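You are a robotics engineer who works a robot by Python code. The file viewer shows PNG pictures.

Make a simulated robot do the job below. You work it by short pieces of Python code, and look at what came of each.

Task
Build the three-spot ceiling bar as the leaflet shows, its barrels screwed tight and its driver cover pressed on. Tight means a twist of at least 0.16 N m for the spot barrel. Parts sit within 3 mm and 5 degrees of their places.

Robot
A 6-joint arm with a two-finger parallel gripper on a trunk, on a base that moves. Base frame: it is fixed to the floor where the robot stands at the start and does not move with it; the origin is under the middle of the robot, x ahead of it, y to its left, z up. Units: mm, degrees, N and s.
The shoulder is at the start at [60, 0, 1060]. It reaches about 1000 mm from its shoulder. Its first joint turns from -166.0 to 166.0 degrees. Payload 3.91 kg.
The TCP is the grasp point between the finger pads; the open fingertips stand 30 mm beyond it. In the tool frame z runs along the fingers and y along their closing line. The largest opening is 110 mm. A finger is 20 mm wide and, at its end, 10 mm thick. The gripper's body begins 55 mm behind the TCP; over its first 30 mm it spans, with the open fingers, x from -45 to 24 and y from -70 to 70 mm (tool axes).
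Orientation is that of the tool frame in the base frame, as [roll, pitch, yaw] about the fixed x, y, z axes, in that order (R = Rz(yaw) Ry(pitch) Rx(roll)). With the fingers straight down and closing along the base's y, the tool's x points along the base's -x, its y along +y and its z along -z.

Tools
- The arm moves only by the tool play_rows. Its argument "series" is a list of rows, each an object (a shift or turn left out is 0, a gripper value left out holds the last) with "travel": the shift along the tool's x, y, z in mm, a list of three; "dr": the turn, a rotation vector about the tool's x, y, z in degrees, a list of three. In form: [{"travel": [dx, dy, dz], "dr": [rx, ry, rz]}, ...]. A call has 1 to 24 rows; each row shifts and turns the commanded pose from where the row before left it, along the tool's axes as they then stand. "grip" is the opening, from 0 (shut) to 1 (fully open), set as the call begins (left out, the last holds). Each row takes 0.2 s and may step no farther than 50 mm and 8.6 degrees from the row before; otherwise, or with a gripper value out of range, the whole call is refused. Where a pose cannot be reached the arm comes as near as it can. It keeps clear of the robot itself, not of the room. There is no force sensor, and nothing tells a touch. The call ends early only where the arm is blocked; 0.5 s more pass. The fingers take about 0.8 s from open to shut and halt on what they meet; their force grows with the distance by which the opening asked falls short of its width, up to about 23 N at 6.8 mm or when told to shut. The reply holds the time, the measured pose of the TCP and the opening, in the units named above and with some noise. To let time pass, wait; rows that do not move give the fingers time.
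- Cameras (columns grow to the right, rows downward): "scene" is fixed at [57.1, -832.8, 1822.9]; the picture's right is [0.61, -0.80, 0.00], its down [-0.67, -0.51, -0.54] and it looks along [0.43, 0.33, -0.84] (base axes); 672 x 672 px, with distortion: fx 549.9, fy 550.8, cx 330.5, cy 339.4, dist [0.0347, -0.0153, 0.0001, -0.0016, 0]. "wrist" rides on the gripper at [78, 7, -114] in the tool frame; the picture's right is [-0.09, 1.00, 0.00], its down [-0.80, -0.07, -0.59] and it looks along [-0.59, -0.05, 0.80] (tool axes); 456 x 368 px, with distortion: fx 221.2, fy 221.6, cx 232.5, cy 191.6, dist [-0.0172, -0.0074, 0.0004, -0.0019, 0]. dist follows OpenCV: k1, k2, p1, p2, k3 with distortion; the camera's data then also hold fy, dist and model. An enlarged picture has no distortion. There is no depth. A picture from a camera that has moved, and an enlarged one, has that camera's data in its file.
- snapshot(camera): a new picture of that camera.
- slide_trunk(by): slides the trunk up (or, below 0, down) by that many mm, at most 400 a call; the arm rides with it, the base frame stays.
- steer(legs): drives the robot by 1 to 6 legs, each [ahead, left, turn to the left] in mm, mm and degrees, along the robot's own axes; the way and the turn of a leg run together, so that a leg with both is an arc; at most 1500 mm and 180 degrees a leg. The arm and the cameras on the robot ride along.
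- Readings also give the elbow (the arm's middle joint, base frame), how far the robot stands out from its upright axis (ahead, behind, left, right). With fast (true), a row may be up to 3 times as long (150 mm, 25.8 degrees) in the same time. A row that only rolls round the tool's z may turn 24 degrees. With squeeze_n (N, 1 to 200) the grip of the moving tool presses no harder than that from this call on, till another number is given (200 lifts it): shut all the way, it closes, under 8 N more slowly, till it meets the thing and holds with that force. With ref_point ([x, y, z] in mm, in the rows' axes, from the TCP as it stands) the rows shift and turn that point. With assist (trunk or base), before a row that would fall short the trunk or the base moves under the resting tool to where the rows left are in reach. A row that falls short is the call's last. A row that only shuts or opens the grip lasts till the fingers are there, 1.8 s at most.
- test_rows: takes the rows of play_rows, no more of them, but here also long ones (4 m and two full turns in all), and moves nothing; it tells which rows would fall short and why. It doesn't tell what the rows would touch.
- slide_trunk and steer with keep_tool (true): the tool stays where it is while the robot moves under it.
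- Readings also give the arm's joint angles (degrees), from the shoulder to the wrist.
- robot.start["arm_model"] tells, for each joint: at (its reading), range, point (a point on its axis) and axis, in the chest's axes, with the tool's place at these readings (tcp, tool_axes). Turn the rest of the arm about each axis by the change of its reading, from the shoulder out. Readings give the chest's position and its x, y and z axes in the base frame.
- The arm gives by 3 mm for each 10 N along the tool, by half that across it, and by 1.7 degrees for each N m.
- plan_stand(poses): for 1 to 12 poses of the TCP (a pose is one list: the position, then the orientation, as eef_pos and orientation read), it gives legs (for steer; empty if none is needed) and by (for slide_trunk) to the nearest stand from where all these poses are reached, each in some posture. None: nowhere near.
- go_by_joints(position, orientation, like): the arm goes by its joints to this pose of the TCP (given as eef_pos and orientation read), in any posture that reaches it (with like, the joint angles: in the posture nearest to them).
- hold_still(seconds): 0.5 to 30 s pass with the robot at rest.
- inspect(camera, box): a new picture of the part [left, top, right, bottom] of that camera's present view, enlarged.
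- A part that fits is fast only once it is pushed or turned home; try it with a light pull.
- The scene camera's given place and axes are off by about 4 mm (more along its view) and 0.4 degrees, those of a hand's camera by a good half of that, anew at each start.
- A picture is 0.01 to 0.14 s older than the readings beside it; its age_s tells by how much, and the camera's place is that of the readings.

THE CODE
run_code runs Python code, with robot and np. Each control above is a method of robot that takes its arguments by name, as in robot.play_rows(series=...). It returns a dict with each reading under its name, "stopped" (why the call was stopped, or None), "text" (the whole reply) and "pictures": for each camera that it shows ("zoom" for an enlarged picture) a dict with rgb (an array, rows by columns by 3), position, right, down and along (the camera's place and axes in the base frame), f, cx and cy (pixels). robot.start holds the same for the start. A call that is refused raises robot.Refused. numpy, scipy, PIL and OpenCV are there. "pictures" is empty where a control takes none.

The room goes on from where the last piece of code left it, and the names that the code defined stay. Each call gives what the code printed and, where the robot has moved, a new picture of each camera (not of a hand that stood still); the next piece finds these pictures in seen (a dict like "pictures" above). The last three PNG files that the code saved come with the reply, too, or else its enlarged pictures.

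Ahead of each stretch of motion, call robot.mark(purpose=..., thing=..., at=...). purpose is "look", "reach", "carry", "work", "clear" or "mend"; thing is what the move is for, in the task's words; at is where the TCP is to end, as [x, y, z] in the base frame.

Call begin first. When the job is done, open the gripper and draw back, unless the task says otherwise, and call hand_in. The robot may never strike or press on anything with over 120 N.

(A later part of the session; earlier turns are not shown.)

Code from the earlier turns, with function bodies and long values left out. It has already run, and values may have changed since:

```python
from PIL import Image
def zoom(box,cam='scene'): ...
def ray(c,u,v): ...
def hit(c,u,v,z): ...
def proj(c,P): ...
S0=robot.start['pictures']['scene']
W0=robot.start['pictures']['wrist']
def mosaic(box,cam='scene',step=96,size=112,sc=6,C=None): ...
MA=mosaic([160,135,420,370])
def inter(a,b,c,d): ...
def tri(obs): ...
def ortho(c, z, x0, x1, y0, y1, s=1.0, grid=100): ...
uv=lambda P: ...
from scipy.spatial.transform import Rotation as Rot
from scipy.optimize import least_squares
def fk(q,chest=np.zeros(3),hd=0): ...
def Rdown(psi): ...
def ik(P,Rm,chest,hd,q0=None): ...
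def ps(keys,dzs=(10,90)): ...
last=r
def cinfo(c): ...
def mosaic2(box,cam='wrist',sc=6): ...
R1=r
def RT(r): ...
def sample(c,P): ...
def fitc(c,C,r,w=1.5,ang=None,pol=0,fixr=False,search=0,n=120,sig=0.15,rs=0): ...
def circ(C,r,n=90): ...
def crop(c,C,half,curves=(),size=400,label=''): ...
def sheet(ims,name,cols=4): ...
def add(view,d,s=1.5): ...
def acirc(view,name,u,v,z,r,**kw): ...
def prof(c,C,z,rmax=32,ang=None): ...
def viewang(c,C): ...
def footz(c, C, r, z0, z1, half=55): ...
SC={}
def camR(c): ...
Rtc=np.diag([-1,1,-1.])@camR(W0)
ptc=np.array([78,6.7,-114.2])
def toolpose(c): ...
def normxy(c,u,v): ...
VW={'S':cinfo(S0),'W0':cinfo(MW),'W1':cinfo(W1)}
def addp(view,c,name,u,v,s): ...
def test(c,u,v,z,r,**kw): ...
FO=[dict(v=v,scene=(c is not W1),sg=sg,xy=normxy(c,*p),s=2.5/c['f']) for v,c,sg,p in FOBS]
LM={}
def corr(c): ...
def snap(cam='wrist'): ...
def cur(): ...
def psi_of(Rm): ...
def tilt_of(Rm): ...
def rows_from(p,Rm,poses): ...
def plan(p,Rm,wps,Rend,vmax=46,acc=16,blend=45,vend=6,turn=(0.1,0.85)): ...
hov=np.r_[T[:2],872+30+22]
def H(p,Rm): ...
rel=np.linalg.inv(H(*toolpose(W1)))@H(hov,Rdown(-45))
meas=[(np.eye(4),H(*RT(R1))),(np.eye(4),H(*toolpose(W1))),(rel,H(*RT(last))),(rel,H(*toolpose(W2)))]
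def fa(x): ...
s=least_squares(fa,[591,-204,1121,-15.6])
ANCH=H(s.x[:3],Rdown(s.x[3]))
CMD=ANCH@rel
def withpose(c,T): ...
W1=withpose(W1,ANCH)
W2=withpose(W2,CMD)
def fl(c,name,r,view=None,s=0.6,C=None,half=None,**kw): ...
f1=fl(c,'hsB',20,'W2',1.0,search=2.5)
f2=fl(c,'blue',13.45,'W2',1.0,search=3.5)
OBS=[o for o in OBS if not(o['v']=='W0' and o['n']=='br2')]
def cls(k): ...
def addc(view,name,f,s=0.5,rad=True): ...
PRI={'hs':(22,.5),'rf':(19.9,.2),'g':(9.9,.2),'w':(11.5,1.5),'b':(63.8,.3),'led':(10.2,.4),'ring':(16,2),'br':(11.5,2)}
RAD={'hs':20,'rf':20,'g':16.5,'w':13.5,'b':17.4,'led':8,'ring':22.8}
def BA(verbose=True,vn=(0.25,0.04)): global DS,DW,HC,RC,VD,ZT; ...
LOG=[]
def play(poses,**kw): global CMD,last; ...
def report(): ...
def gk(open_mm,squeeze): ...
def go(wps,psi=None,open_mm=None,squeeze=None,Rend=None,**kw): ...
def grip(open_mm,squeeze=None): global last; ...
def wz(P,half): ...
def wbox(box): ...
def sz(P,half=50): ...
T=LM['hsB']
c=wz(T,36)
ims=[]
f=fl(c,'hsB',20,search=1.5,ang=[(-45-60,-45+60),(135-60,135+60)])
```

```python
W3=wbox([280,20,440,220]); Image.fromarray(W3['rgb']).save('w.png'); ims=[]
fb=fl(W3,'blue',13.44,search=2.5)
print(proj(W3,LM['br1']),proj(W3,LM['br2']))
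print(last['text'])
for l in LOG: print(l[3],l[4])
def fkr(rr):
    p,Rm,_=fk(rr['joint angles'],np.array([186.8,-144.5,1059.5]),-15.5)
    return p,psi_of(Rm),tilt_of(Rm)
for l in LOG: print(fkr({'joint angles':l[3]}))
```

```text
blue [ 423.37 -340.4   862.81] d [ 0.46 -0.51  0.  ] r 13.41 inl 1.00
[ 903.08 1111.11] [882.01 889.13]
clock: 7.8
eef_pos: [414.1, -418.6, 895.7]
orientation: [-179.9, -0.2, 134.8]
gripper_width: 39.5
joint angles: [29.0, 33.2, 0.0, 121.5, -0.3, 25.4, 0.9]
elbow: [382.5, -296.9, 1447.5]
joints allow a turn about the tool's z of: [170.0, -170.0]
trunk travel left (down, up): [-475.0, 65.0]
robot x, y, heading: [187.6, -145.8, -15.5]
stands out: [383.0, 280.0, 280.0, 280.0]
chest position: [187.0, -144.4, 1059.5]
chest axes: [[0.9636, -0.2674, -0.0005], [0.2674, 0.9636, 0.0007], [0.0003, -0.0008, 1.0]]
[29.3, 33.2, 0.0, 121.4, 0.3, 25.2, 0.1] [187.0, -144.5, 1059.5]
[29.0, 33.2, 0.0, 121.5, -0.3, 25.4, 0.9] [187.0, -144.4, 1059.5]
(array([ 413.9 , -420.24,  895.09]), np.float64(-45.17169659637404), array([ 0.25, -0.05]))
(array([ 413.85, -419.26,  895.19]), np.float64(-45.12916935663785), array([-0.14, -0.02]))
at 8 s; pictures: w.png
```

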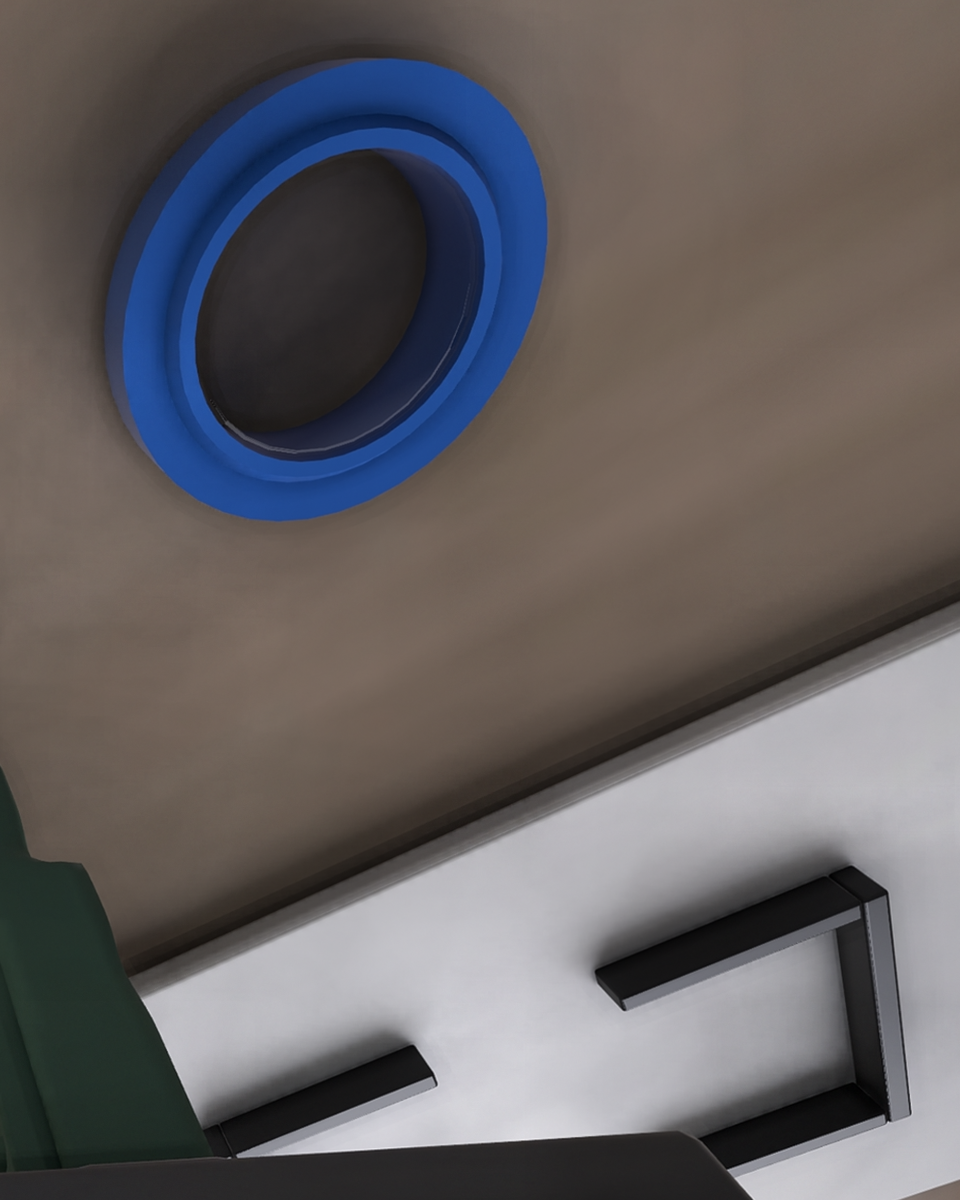

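```python
def fkH(rr):
    p,Rm,_=fk(rr['joint angles']); A=np.array(rr['chest axes']).T; u_,_,vt=np.linalg.svd(A); A=u_@vt
    return H(A@p+np.array(rr['chest position']),A@Rm)
def dvH(M,T): return np.r_[M[:3,3]-T[:3,3],np.degrees(Rot.from_matrix(M[:3,:3]@T[:3,:3].T).as_rotvec())]
LOG2=[]
def report():
    global EST
    c=snap(); a=H(*RT(last)); b=H(*toolpose(c)); k=fkH(last)
    LOG2.append(dict(cmd=CMD.copy(),eef=a,cam=b,fk=k,r={x:y for x,y in last.items() if x!='pictures'}))
    print('t',last['clock'],'cmd',CMD[:3,3],'psi %.1f'%psi_of(CMD[:3,:3]),'w',last['gripper_width'],'q',last['joint angles'],'chest z',last['chest position'][2])
    print('   eef',dvH(a,CMD),'cam',dvH(b,CMD),'fk',dvH(k,CMD))
report()
print(dvH(H(*RT(R1)),fkH(R1)),dvH(H(*RT(robot.start)),fkH(robot.start)))
W3n=W3['nom']; VW['W3']=W3n
addc('W3','blue',fb,1.0); addp('W3',W3,'br1',911,1114,3); addp('W3',W3,'br2',888,893,3)
x=BA(vn=(0.5,0.15))
inh=np.linalg.inv(CMD)@np.r_[f['C'],1]; print('in hand',inh)
psi=-18.6; T=LM['r2']; off=Rdown(psi)@inh[:3]
tgt=np.r_[T[:2]-off[:2],894.8+4.2]; hov=tgt+[0,0,12+5]
robot.mark(purpose='carry',thing='heat sink',at=[float(v) for v in tgt])
p=CMD[:3,3]
go([np.r_[p[:2],950],np.r_[hov[:2],950],hov],psi=psi,blend=30)
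```

```text
t 7.8 cmd [ 414.77 -420.36  894.8 ] psi -45.0 w 39.5 q [29.0, 33.2, 0.0, 121.5, -0.3, 25.4, 0.9] chest z 1059.5
   eef [-0.67  1.76  0.9   0.07  0.21 -0.2 ] cam [-1.64 -0.46  0.72 -0.11  0.21 -0.25] fk [-0.81  1.3   0.1   0.03  0.16 -0.14]
[ 0.53  0.49 -0.02 -0.01  0.1  -0.08] [ 0.96 -1.72 -1.05  0.    0.1   0.  ]
cost 13.7 n 234 135
scene [ 0.03  0.17 -0.09  3.14 -3.48  0.72] [0.08 0.12 0.07 2.44 1.6  1.79]
wrist [-0.27 -0.16 -0.06 -1.6  -0.26  2.16] [0.14 0.09 0.08 0.3  0.44 0.82]
table,fy,fx [850.59   0.96   9.6 ] [0.96 0.26 0.13]
{'hs': 22.81, 'rf': 19.78, 'g': 9.85, 'w': 12.4, 'b': 63.75, 'led': 10.62, 'ring': 16.52, 'br': 12.51} {'hs': 19.99, 'rf': 19.96, 'g': 16.53, 'w': 13.42, 'b': 17.42, 'led': 7.99, 'ring': 22.8}
W0 [-0.03 -0.02  0.   -0.13  0.15 -0.03]
W1 [ 0.01  0.02  0.03 -0.24 -0.12  0.04]
W2 [-0.08  0.08 -0.07  0.09  0.11  0.22]
W3 [ 0.12 -0.11  0.1   0.16 -0.19 -0.1 ]
spacing 100.06 [633.78 -92.65 867.12] [ 601.96 -187.52  867.11] [ 570.14 -282.38  867.11]
in hand [-1.39  0.02 21.66  1.  ]
t 11.1 cmd [ 600.64 -187.09  916.  ] psi -18.6 w 39.5 q [-21.7, 32.7, 0.0, 113.4, 0.2, 33.7, 24.6] chest z 1059.8
   eef [-0.14 -0.01  0.3   0.06 -0.13 -0.1 ] cam [-0.85 -0.41  0.59  0.13 -0.13 -0.11] fk [ 0.39  1.68  0.79  0.13 -0.16  0.02]
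at 11 s; pictures: scene, wrist
```

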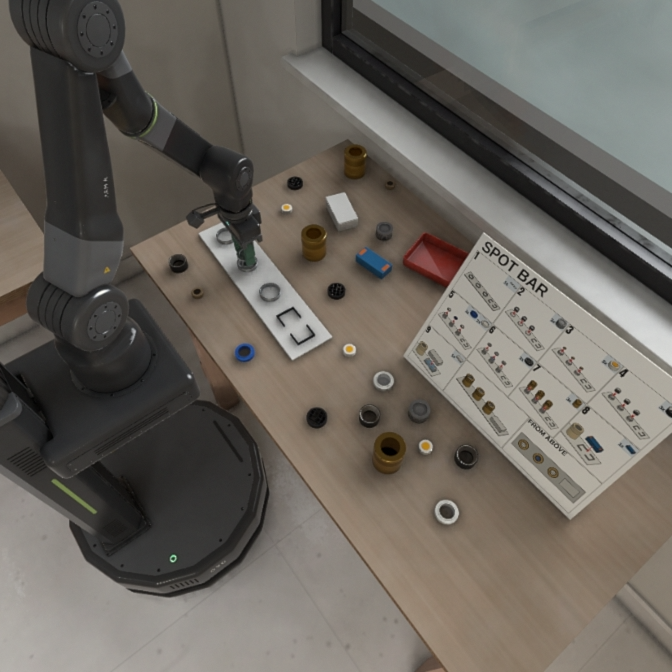

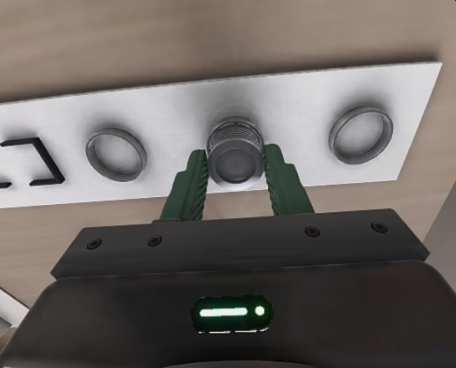

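```python
W4=wbox([20,90,410,205]); Image.fromarray(W4['rgb']).save('w.png'); ims=[]
VW['W4']=W4['nom']
g1=fl(W4,'r1',22.8,'W4',0.8); g3=fl(W4,'r3',22.8,'W4',0.8)
g2=fl(W4,'r2',22.8,ang=(psi+180-65,psi+180+65),fixr=True,rs=0,search=1.0)
Pp=(CMD@inh)[:3]
fp=fl(W4,'part',20,C=Pp,ang=[(psi-60,psi+60),(psi+120,psi+240)])
print('mid of r1,r3',(g1['C']+g3['C'])/2,'part',fp['C'])
s=sz(LM['r2']); ims.append(crop(s,LM['r2']+[0,0,10],45,[circ(LM['r2'],22.8,40),circ(fp['C'],20,40)],400))
sheet(ims,'s.png',3)
```

```text
r1 [633.24 -93.07 867.12] d [-0.54 -0.42  0.  ] r 22.50 inl 0.96
r3 [ 570.13 -281.95  867.11] d [-0.01  0.43  0.  ] r 22.61 inl 0.95
r2 [ 602.02 -187.44  867.11] d [0.06 0.08 0.  ] r 22.80 inl 1.00
part [ 602.   -187.55  894.34] d [ 0.04 -0.03  0.  ] r 20.02 inl 0.94
mid of r1,r3 [ 601.68 -187.51  867.11] part [ 602.   -187.55  894.34]
at 11 s; pictures: s.png
```

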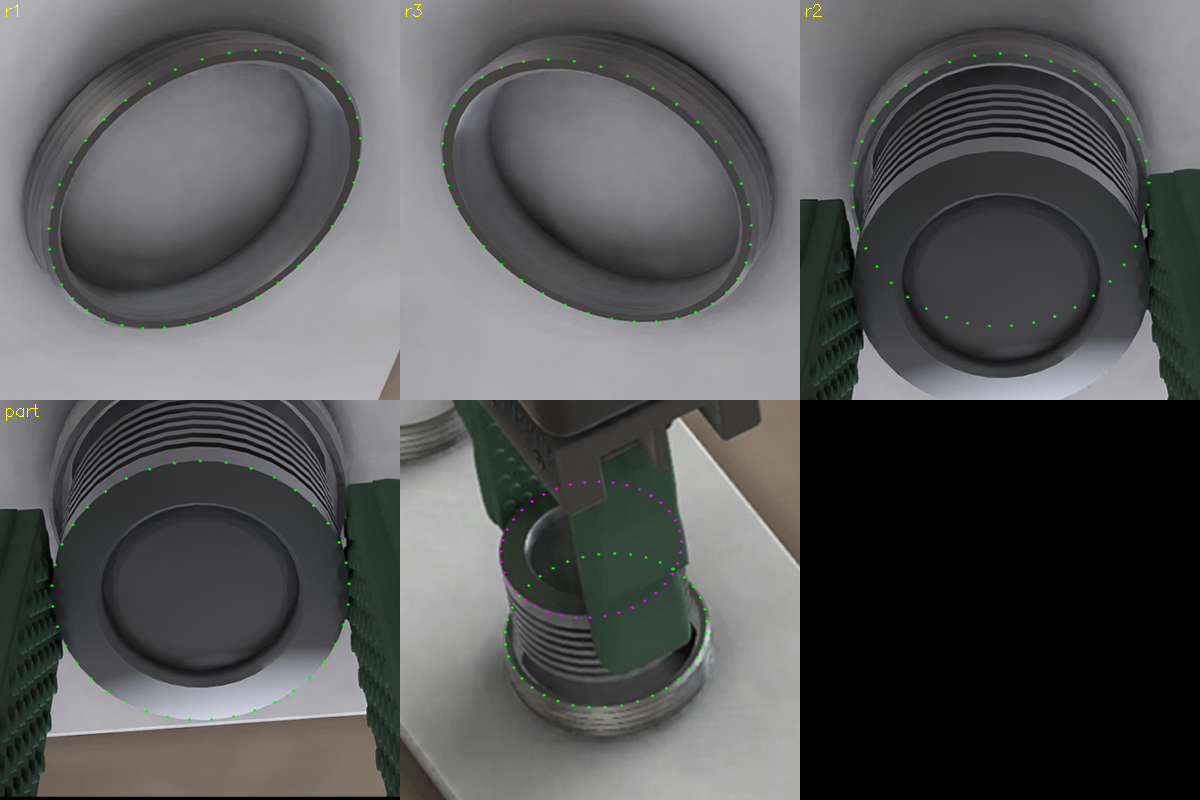

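```python
p=CMD[:3,3].copy()
go([p+[0.05,-0.05,-17.4]],vmax=6,acc=4,vend=3)
W5=wbox([20,90,430,215]); ims=[]
g1=fl(W5,'r1',22.6); g3=fl(W5,'r3',22.6)
fp=fl(W5,'part',20,C=(CMD@inh)[:3],ang=[(psi-60,psi+60),(psi+120,psi+240)])
print('mid',(g1['C']+g3['C'])/2,np.linalg.norm(g1['C']-g3['C'])/2)
s=sz(LM['r2']); ims.append(crop(s,LM['r2']+[0,0,10],45,[circ(LM['r2'],22.8,40),circ(fp['C'],20,40)],400))
sheet(ims,'s.png',4)
```

```text
t 12.1 cmd [ 600.69 -187.14  898.6 ] psi -18.6 w 39.7 q [-21.7, 35.0, 0.0, 113.8, 0.0, 30.8, 24.7] chest z 1060.1
   eef [-0.99  0.94  3.3  -0.   -0.32  0.  ] cam [ 0.25 -1.38  2.32 -0.05 -0.32 -0.15] fk [ 0.92  1.42  3.68  0.04 -0.39  0.08]
r1 [631.97 -93.47 867.12] d [-1.8  -0.81  0.  ] r 21.70 inl 0.40
r3 [ 569.25 -280.38  867.11] d [-0.89  2.    0.  ] r 21.77 inl 0.39
part [ 602.27 -187.68  876.94] d [ 0.27 -0.12  0.  ] r 20.04 inl 0.95
mid [ 600.61 -186.93  867.11] 98.57969884384646
at 12 s; pictures: scene, wrist, s.png
```

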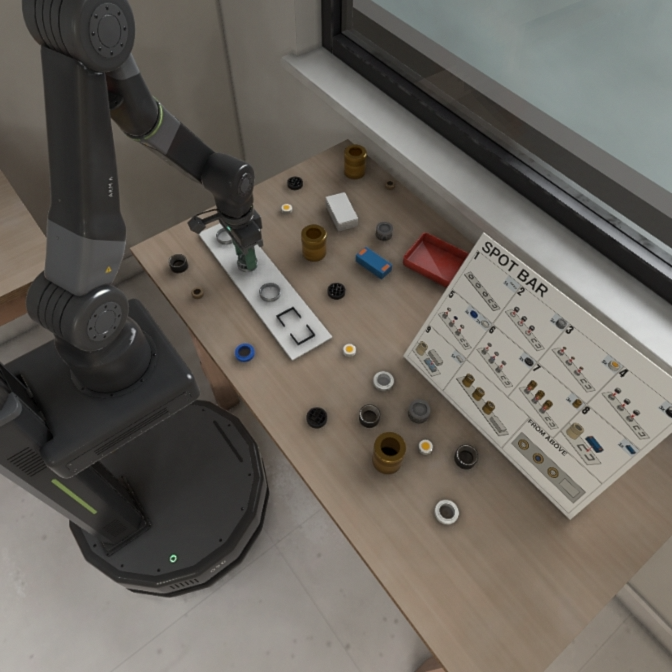

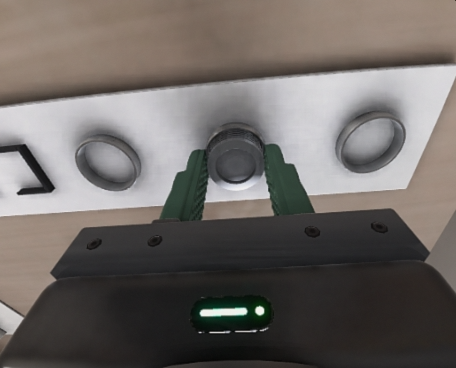

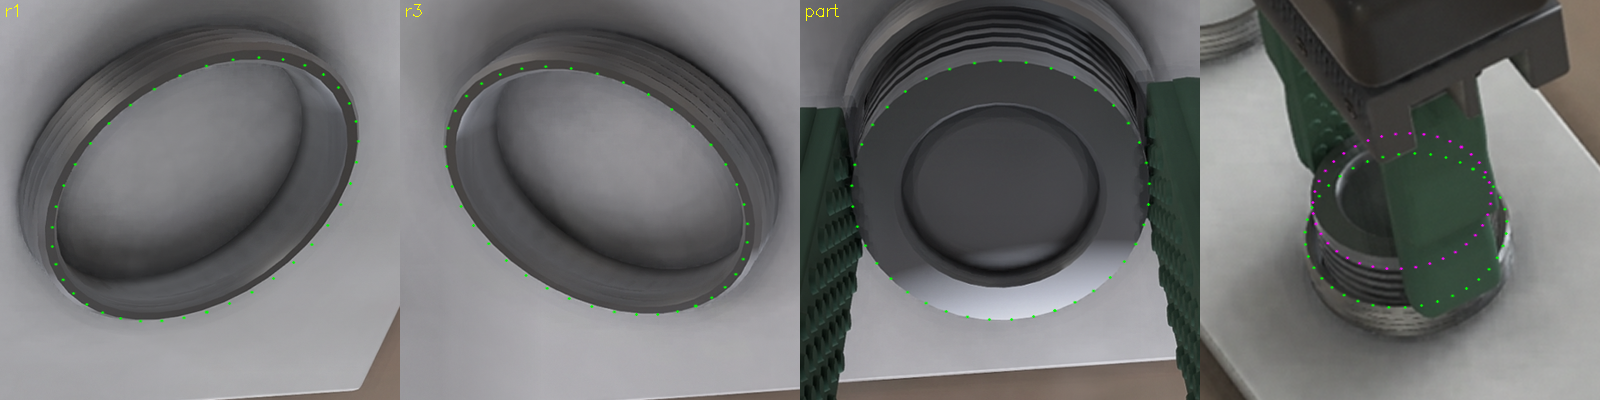

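```python
ims=[]
for nm in ('r1','r3'):
    f=fitc(W4,LM[nm]-[0,0,.7],22.7,search=1.5,rs=.3); print(nm,f['C'],f['r'])
    fi=fitc(W4,f['C'],21.3,search=.2,rs=.5); print(' inner top',fi['C'],fi['r'],fi['inl'])
    va=viewang(W4,f['C'])
    # floor edge on the far side: free centre and radius at several heights
    for dz in (8,9,10,11,12,13):
        ff=fitc(W4,f['C']-[0,0,dz],20.4,search=1.5,rs=.6,ang=(va-65,va+65),pol=-1,sig=.25)
        print('  floor',dz,ff['C']-f['C'],round(ff['r'],2),round(ff['inl'],2))
    print(' outer foot',footz(W4,f['C'],23.3,850,862))
    ims.append(crop(W4,f['C']-[0,0,5],36,[circ(f['C'],f['r'],60),circ(f['C']-[0,0,12],20.4,60),circ(f['C']-[0,0,9],20.4,60)],800,nm))
sheet(ims,'s.png',2)
Image.fromarray(W5['rgb']).save('w.png')
s=sz(LM['r2']); sheet([crop(s,LM['r2']+[0,0,5],36,[circ(LM['r2'],22.8,60),circ(LM['r2']+[0,0,10],20,60),circ(LM['r2']+[0,0,13],20,60)],800),crop(s,LM['r2']+[0,0,5],36,[],800)],'s2.png',2)
```

```text
r1 [633.69 -92.79 866.42] 22.594469014702042
 inner top [633.68 -92.8  866.42] 21.2059212685793 0.925
  floor 8 [-0.87 -0.34 -8.  ] 19.47 0.77
  floor 9 [-0.25  0.07 -9.  ] 19.56 0.77
  floor 10 [  0.35   0.45 -10.  ] 19.68 0.79
  floor 11 [  0.96   0.82 -11.  ] 19.8 0.78
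  floor 12 [  1.57   1.21 -12.  ] 19.91 0.8
  floor 13 [  2.64   2.58 -13.  ] 18.96 0.65
 outer foot [(7.22, 2.27), (10.07, 1.62), (9.12, 1.56)]
r3 [ 570.31 -282.49  866.41] 22.705656879631505
 inner top [ 570.31 -282.48  866.41] 21.315471016697003 1.0
  floor 8 [-0.62  2.49 -8.  ] 20.44 0.44
  floor 9 [-1.73  0.82 -9.  ] 19.29 0.44
  floor 10 [  0.6    1.39 -10.  ] 20.04 0.5
  floor 11 [  0.74   0.72 -11.  ] 20.14 0.45
  floor 12 [  1.04  -0.05 -12.  ] 20.25 0.46
  floor 13 [  1.39  -0.64 -13.  ] 20.41 0.43
 outer foot [(9.36, 2.24), (7.41, 2.17), (10.51, 2.04)]
at 12 s; pictures: s.png, s2.png
```

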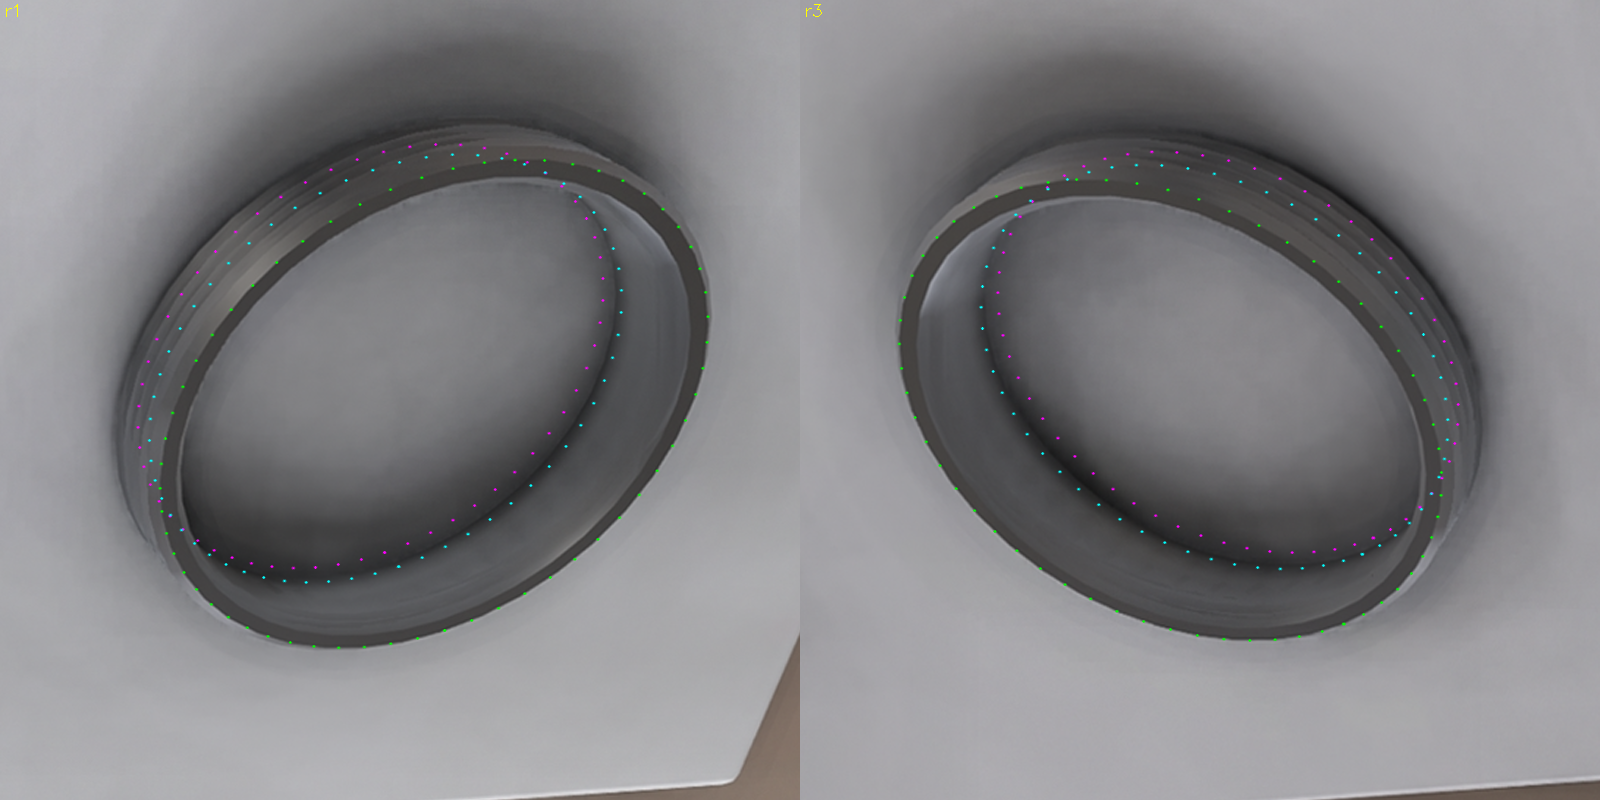

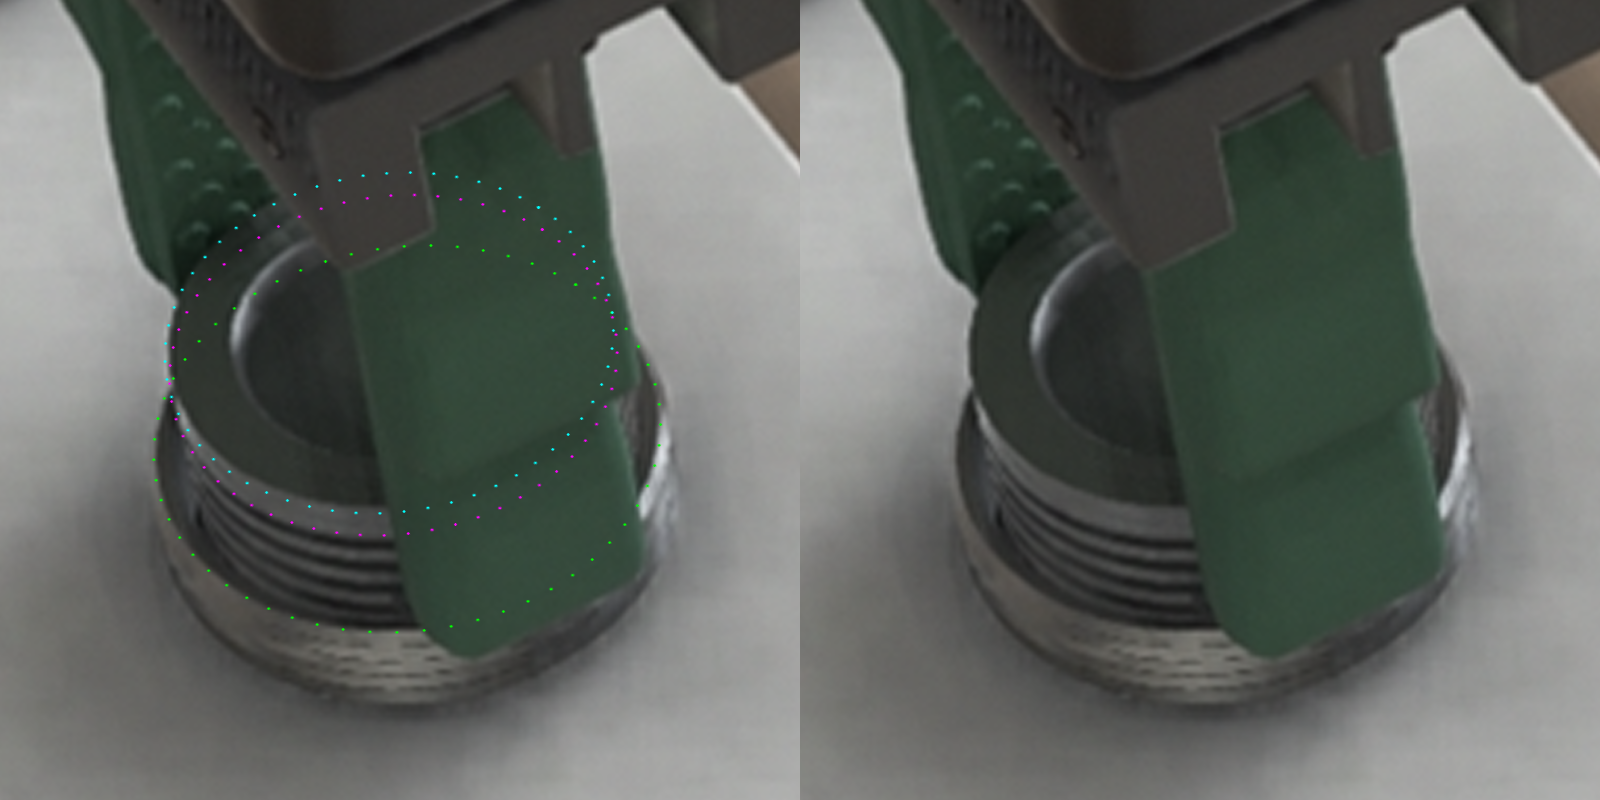

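```python
def mark(purpose,thing,at): robot.mark(purpose=purpose,thing=thing,at=[round(float(v),1) for v in at])
addc('W4','r2',g2,2.0,rad=False)
x=BA(vn=(0.5,0.15))
p=CMD[:3,3].copy()
mark('clear','heat sink',p+[0,0,40])
grip(56)
T=LM['hsC']; tgt=np.r_[T[:2],893.5]
mark('reach','heat sink',tgt)
go([np.r_[p[:2],955],np.r_[T[:2],955],tgt],psi=-35,open_mm=60,blend=35)
```

```text
cost 15.3 n 248 141
scene [ 0.03  0.19 -0.09  2.86 -3.32  0.32] [0.08 0.11 0.06 2.31 1.58 1.69]
wrist [-0.27 -0.15 -0.04 -1.65 -0.25  2.08] [0.14 0.09 0.08 0.29 0.43 0.81]
table,fy,fx [850.32   0.98   9.61] [0.93 0.26 0.13]
{'hs': 22.85, 'rf': 19.79, 'g': 9.84, 'w': 12.38, 'b': 63.77, 'led': 10.62, 'ring': 16.46, 'br': 12.55} {'hs': 20.01, 'rf': 19.97, 'g': 16.54, 'w': 13.43, 'b': 17.43, 'led': 7.99, 'ring': 22.68}
W0 [-0.03 -0.02 -0.   -0.05  0.12 -0.03]
W1 [ 0.01  0.    0.03 -0.13 -0.15  0.2 ]
W2 [-0.07  0.06 -0.08  0.08  0.07  0.34]
W3 [ 0.13 -0.14  0.08  0.15 -0.22 -0.03]
W4 [-0.02  0.04  0.06 -0.06  0.18 -0.38]
spacing 100.11 [633.97 -92.55 866.78] [ 602.13 -187.46  866.78] [ 570.28 -282.36  866.78]
t 12.9 cmd [ 600.69 -187.14  898.6 ] psi -18.6 w 55.4 q [-21.9, 35.6, 0.0, 113.9, -0.5, 30.7, 25.5] chest z 1059.6
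   eef [-0.79  0.04 -0.3  -0.25  0.19  0.1 ] cam [-0.97  0.77 -0.89 -0.31  0.13 -0.03] fk [-0.22  1.68 -0.65 -0.28  0.2  -0.08]
t 17.0 cmd [ 526.28 -696.19  893.5 ] psi -35.0 w 59.2 q [40.5, 56.3, 0.0, 67.6, -0.2, 56.1, -21.0] chest z 1060.0
   eef [-0.28  0.09 -1.3   0.03  0.22  0.2 ] cam [-0.8  -0.13 -2.69  0.04  0.15  0.03] fk [-0.35 -1.06 -1.45  0.01  0.16  0.09]
at 17 s; pictures: scene, wrist
```

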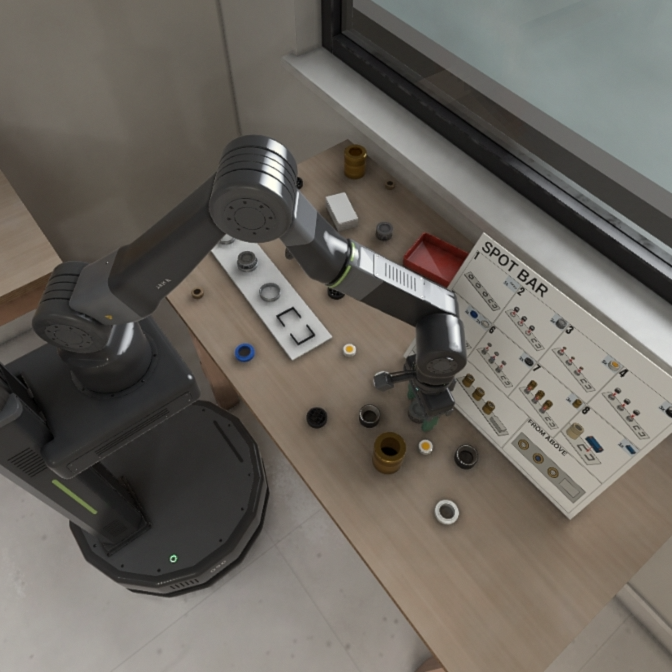

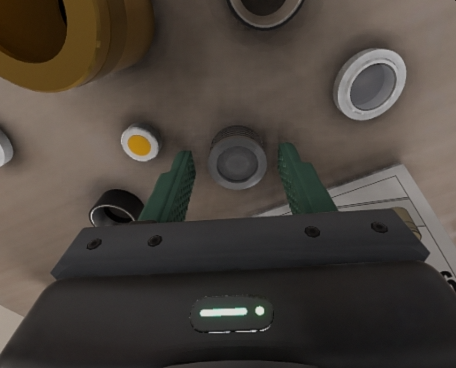

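```python
def fuse(l):
    p=(l['eef'][:3,3]+l['cam'][:3,3])/2
    Rm=Rot.from_matrix([l[k][:3,:3] for k in('eef','cam','fk')]).mean().as_matrix()
    return H(p,Rm)
def est(): return fuse(LOG2[-1])
def wbox(box): return corr(withpose(mosaic2(box),est()))
def wz(P,half):
    c0=corr(withpose(dict(cinfo(W0),dist=None,fy=W0['f']),est())); P=np.array(P,float)
    q=proj(c0,P); h=half*c0['f']/((P-c0['position'])@c0['along'])
    return wbox([max(0,q[0]-h),max(0,q[1]-h),min(456,q[0]+h),min(368,q[1]+h)])
VW['W3']=cinfo(withpose({},fuse(LOG2[0]))); VW['W4']=cinfo(withpose({},fuse(LOG2[1])))
W6=wbox([105,35,420,200]); VW['W6']=W6['nom']; ims=[]
f=fl(W6,'hsC',20,'W6',1.0,search=2.5); fl(W6,'ledC',8,'W6',1.0,search=2.5); fl(W6,'wA',13.43,'W6',1.0,search=3)
x=BA(vn=(0.45,0.06))
def intool(P): return (np.linalg.inv(est())@np.r_[P,1])[:3]
print('in tool',intool(f['C']),intool(LM['hsC']))
s=sz(LM['r2']); ims.append(crop(s,LM['r2']+[0,0,5],36,[circ(LM['r2'],22.8,60),circ(LM['r2']+[0,0,13],20,60)],400))
sheet(ims,'s.png',4)
```

```text
hsC [ 525.33 -694.41  873.17] d [-0.96  1.78  0.  ] r 20.00 inl 0.96
ledC [ 474.37 -741.28  860.94] d [-0.59  2.19  0.  ] r 8.02 inl 1.00
wA [ 540.65 -601.98  862.7 ] d [-1.13  1.79  0.  ] r 13.44 inl 1.00
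cost 17.7 n 263 147
scene [ 0.02  0.16 -0.05  2.27 -3.77  2.43] [0.07 0.1  0.05 1.98 1.47 1.28]
wrist [-0.16 -0.17 -0.03 -1.59  0.1   1.88] [0.11 0.07 0.06 0.24 0.37 0.78]
table,fy,fx [850.92   1.05   9.61] [0.84 0.25 0.13]
{'hs': 23.12, 'rf': 19.78, 'g': 9.85, 'w': 12.53, 'b': 63.73, 'led': 10.67, 'ring': 16.5, 'br': 12.68} {'hs': 19.96, 'rf': 19.94, 'g': 16.5, 'w': 13.43, 'b': 17.39, 'led': 8.0, 'ring': 22.65}
W0 [-0.06 -0.02  0.01 -0.04  0.29 -0.  ]
W1 [ 0.01  0.    0.04 -0.15 -0.28  0.23]
W2 [ 0.    0.03 -0.02  0.18 -0.07 -0.1 ]
W3 [ 0.01 -0.02  0.01  0.22 -0.07  0.27]
W4 [ 0.    0.02 -0.03  0.14 -0.04 -0.29]
W6 [-0.02 -0.03  0.01 -0.35  0.64 -0.03]
res W2 (-1, 1) [-0.24 -2.02]
spacing 99.97 [633.27 -92.51 867.42] [ 601.39 -187.25  867.42] [ 569.5  -282.    867.42]
in tool [ 1.32  1.26 18.34] [ 1.05  0.84 17.46]
at 17 s; pictures: s.png
```

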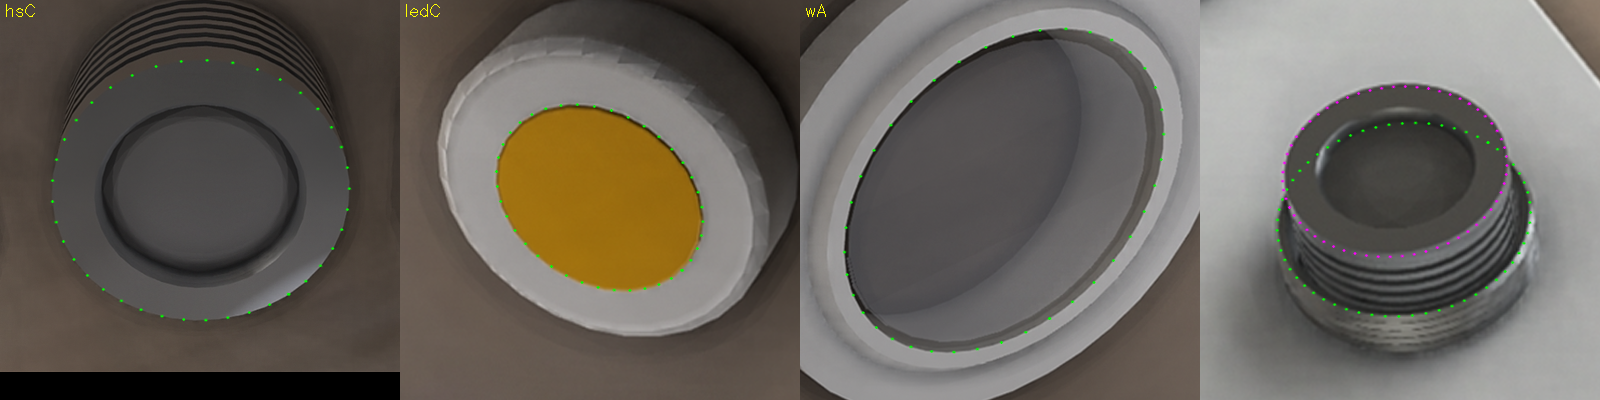

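```python
PSI=-18.6
def shut(d=(0,0,0),squeeze=12):
    """close, with a small base-frame correction in the same call"""
    d=np.array(d,float); p,Rm=CMD[:3,3]+d,CMD[:3,:3]
    if np.linalg.norm(d)<1e-6: grip(0,squeeze)
    else: play([(p,Rm)]*5,**gk(0,squeeze))
def sized(f,r):
    c=f['cam']; return c['position']+(f['C']-c['position'])*r/f['r']
def fb_arcs(): 
    ps=psi_of(CMD[:3,:3]); return [(ps-62,ps+62),(ps+118,ps+242)]
def inhand(ztop_tool,r,name='part',half=None,c=None,P0=None,**kw):
    E=est(); P=(E@np.r_[(0,0,ztop_tool) if P0 is None else P0,1])[:3]
    c=c or wz(P,half or r+8); kw.setdefault('ang',fb_arcs()); kw.setdefault('search',2.5); kw.setdefault('rs',.3)
    f=fl(c,name,r,C=P,**kw); t=intool(sized(f,r)); print('  in hand',t,' at assumed z',intool(f['C'])); return t
def carry(thing,T,t,ztop,gap,psi=PSI,zsafe=955,blend=35,via=()):
    """T: seat xy, t: part's top centre in the tool, ztop: height of that top when seated"""
    off=Rdown(psi)@t; tgt=np.r_[np.array(T[:2])-off[:2],ztop-off[2]]; hov=tgt+[0,0,gap]; p=CMD[:3,3].copy()
    mark('carry',thing,tgt)
    go([np.r_[p[:2],zsafe],*via,np.r_[hov[:2],max(zsafe,hov[2]+15)],hov],psi=psi,blend=blend)
ims=[]
e=est()[:3,:3]@np.r_[intool(LM['hsC'])[:2],0]
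shut(e*[1,1,0]+[0,0,2.5])
t=inhand(20,20)
carry('heat sink',LM['r3'],t,LM['r3'][2]+13,14)
```

```text
t 18.4 cmd [ 525.9  -694.91  896.  ] psi -35.0 w 39.2 q [40.5, 55.7, 0.0, 68.2, -0.2, 55.8, -21.0] chest z 1060.0
   eef [-0.6  -0.19 -0.7  -0.22  0.03  0.1 ] cam [-1.09 -1.2   0.29 -0.18  0.06 -0.03] fk [-1.11 -0.8  -0.45 -0.24 -0.01  0.09]
part [ 524.44 -695.19  875.8 ] d [-0.6   0.49  0.  ] r 19.91 inl 0.97
  in hand [ 0.42  0.03 20.62]  at assumed z [ 0.77  0.06 20.  ]
t 22.3 cmd [ 569.88 -282.17  915.04] psi -18.6 w 39.2 q [-6.1, 32.6, 0.0, 115.0, -0.4, 32.5, 9.6] chest z 1060.2
   eef [ 0.42  3.07 -2.84 -0.13  0.25 -0.1 ] cam [-0.02  0.3  -1.14 -0.15  0.14 -0.26] fk [-0.64  1.56 -1.24 -0.18  0.16 -0.08]
at 22 s; pictures: scene, wrist, 256_zoom.png, 257_zoom.png, 258_zoom.png
```

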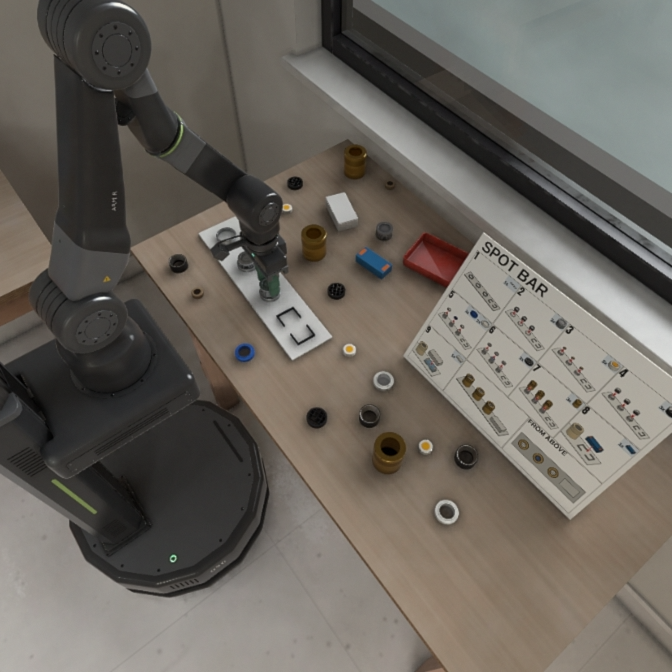

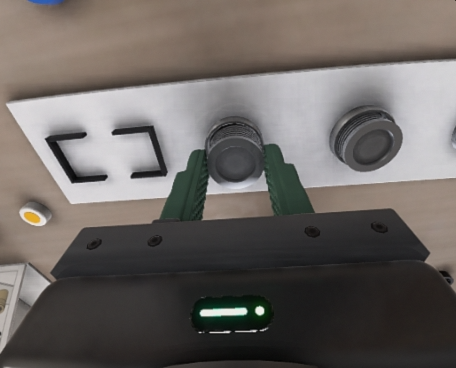

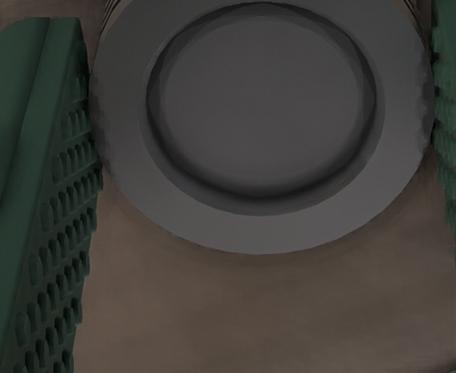

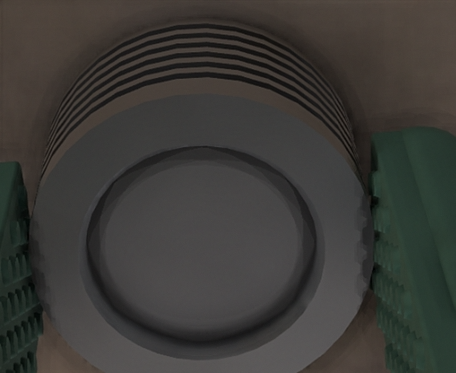

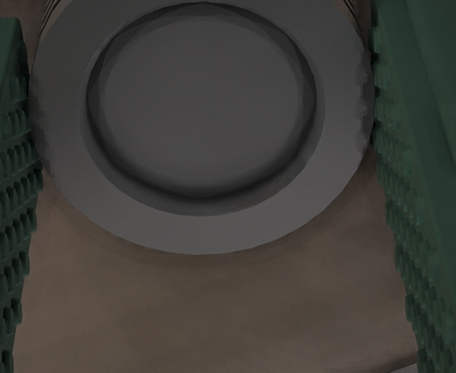

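```python
def pnp(c,items,pts=(),sp=0.8,sr=0.06):
    """items: (fit, known centre, known radius[, sigma]). Returns the camera with refined pose and the shift"""
    R0=camR(c); p0=np.array(c['position']); tc=est()[:3,3]
    D=[]
    for it in items:
        f=it[0]; good=abs(np.hypot(*(f['pts']-f['C'])[:,:2].T)-f['r'])<0.2
        d=f['pts'][good]-p0; D.append((d,np.array(it[1],float),it[2],(it[3] if len(it)>3 else 0.08)*np.sqrt(len(d)/6)))
    def pose(x):
        Rm=Rot.from_rotvec(np.radians(x[3:])).as_matrix(); return tc+Rm@(p0-tc)+x[:3],Rm
    def res(x):
        p,Rm=pose(x); r=[x[:3]/sp,x[3:]/sr]
        for d,C,rr,sg in D:
            dd=d@Rm.T; q=p+dd*((C[2]-p[2])/dd[:,2])[:,None]; r.append((np.hypot(*(q-C)[:,:2].T)-rr)/sg)
        for (u,v),P in pts:
            dd=Rm@ray(c,u,v)[1]; q=p+dd*(P[2]-p[2])/dd[2]; r.append((q-P)[:2]/0.4)
        return np.concatenate(r)
    s=least_squares(res,np.zeros(6),loss='soft_l1'); p,Rm=pose(s.x); o=dict(c); Rn=Rm@R0
    o.update(position=p,right=Rn[:,0],down=Rn[:,1],along=Rn[:,2])
    Rr=Rot.from_rotvec(np.radians(s.x[3:])).as_matrix(); E=est(); o['tool']=H(E[:3,3]+s.x[:3],Rr@E[:3,:3])
    print('  pnp',s.x,'cost %.1f'%s.cost,'hand-cmd',dvH(o['tool'],CMD)); return o
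RING={1:'r1',2:'r2',3:'r3'}
def near(c,C,h=65): va=viewang(c,C); return (va+180-h,va+180+h)
def far(c,C,h=100): va=viewang(c,C); return (va-h,va+h)
c=wbox([190,92,415,200]); ims=[]
a=fl(c,'r3',22.65,ang=near(c,LM['r3']),fixr=True,rs=0,search=2)
b=fl(c,'r2',22.65,ang=near(c,LM['r2'],75),fixr=True,rs=0,search=2)
h=fl(c,'hs2',19.95,C=LM['r2']+[0,0,13],search=2)
t2=inhand(0,19.95,c=c,P0=t)
c2=pnp(c,[(a,LM['r3'],22.65),(b,LM['r2'],22.65),(h,LM['r2']+[0,0,13],19.95,0.25)])
print('part',(c2['tool']@np.r_[t2,1])[:3],'seat',LM['r3'])
sheet(ims,'s.png',4)
```

```text
r3 [ 571.4  -282.21  867.42] d [ 1.9  -0.21  0.  ] r 22.65 inl 0.62
r2 [ 601.55 -186.66  867.42] d [0.16 0.59 0.  ] r 22.65 inl 1.00
hs2 [ 602.35 -186.57  880.42] d [0.96 0.68 0.  ] r 20.05 inl 0.97
part [ 569.65 -280.39  892.43] d [ 0.02 -0.01  0.  ] r 19.95 inl 0.95
  in hand [ 0.38  0.03 20.64]  at assumed z [ 0.39  0.03 20.62]
  pnp [-1.65  0.16 -0.56  0.    0.01 -1.04] cost 35.0 hand-cmd [-1.45  1.84 -2.55 -0.15  0.2  -1.19]
part [ 568.01 -280.22  891.85] seat [ 569.5  -282.    867.42]
at 22 s; pictures: s.png
```

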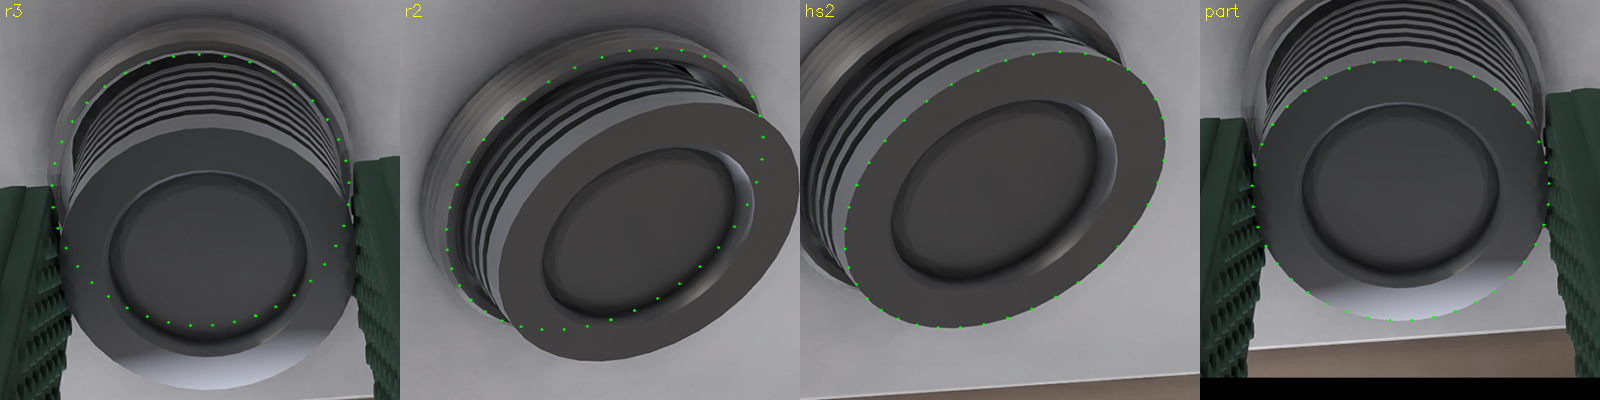

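```python
ims=[]
a=fl(c,'r3',21.25,ang=near(c,LM['r3']),fixr=True,rs=0,search=1.5,pol=-1,sig=.1)
a2=fl(c,'r3',22.65,C=a['C'],ang=near(c,LM['r3']),fixr=True,rs=0,search=.3,pol=1)
c2=pnp(c,[(a,LM['r3'],21.25),(a2,LM['r3'],22.65),(b,LM['r2'],22.65),(h,LM['r2']+[0,0,13],19.95,0.25)])
Pp=(c2['tool']@np.r_[t2,1])[:3]
print('part',Pp,'seat',LM['r3'],'move',LM['r3']+[0,0,13]-Pp)
sheet(ims,'s.png',2)
```

```text
r3 [ 569.65 -281.37  867.42] d [0.15 0.64 0.  ] r 21.25 inl 0.97
r3 [ 569.65 -281.38  867.42] d [ 0.   -0.01  0.  ] r 22.65 inl 0.97
  pnp [-0.12 -0.59 -0.05 -0.03  0.02  0.03] cost 15.7 hand-cmd [ 0.08  1.09 -2.04 -0.18  0.2  -0.12]
part [ 569.54 -280.99  892.37] seat [ 569.5  -282.    867.42] move [ -0.04  -1.01 -11.95]
at 22 s; pictures: s.png
```

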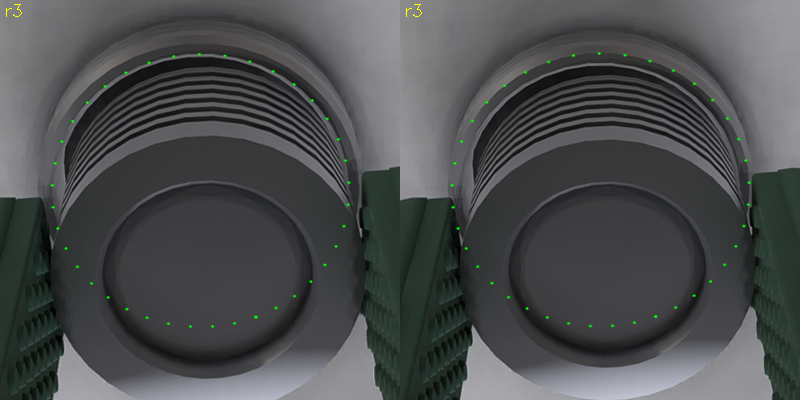

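```python
def lower(d,vmax=5,acc=4,vend=2.5):
    p=CMD[:3,3].copy(); d=np.array(d,float)
    go([p+[d[0],d[1],-min(1.5,abs(d[2])/3)],p+d],vmax=vmax,acc=acc,vend=vend,blend=1)
lower([0,-0.9,-12.6])
c=wbox([190,92,425,205]); ims=[]
a=fl(c,'r3',22.65,ang=near(c,LM['r3']),fixr=True,rs=0,search=1,pol=1)
b=fl(c,'r2',22.65,ang=near(c,LM['r2'],75),fixr=True,rs=0,search=2)
h=fl(c,'hs2',19.95,C=LM['r2']+[0,0,13],search=2)
t2=inhand(0,19.95,c=c,P0=t)
c2=pnp(c,[(a,LM['r3'],22.65),(b,LM['r2'],22.65),(h,LM['r2']+[0,0,13],19.95,0.25)])
Pp=(c2['tool']@np.r_[t2,1])[:3]; print('part',Pp,'move',LM['r3']+[0,0,13]-Pp)
sheet(ims,'s.png',4)
```

```text
t 23.3 cmd [ 569.88 -283.07  902.44] psi -18.6 w 39.2 q [-5.7, 34.3, 0.0, 115.2, -0.2, 30.7, 9.0] chest z 1060.2
   eef [-1.28  1.97  0.16  0.    0.32 -0.1 ] cam [-0.63 -0.04  0.7   0.    0.21 -0.22] fk [-1.37  0.93  0.6  -0.06  0.25 -0.04]
r3 [ 568.9  -281.54  867.42] d [-0.6   0.46  0.  ] r 22.65 inl 0.97
r2 [ 600.88 -186.69  867.42] d [-0.51  0.56  0.  ] r 22.65 inl 1.00
hs2 [ 601.84 -186.47  880.42] d [0.45 0.79 0.  ] r 20.11 inl 0.98
part [ 568.46 -281.95  882.25] d [ 0.01 -0.    0.  ] r 19.94 inl 0.96
  in hand [ 0.36  0.03 20.71]  at assumed z [ 0.41  0.04 20.62]
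  pnp [ 0.74 -0.44 -0.38 -0.04  0.02  0.03] cost 18.8 hand-cmd [-0.22  0.52  0.05 -0.06  0.28 -0.09]
part [ 569.23 -282.42  881.79] move [ 0.27  0.42 -1.37]
at 23 s; pictures: scene, wrist, s.png
```

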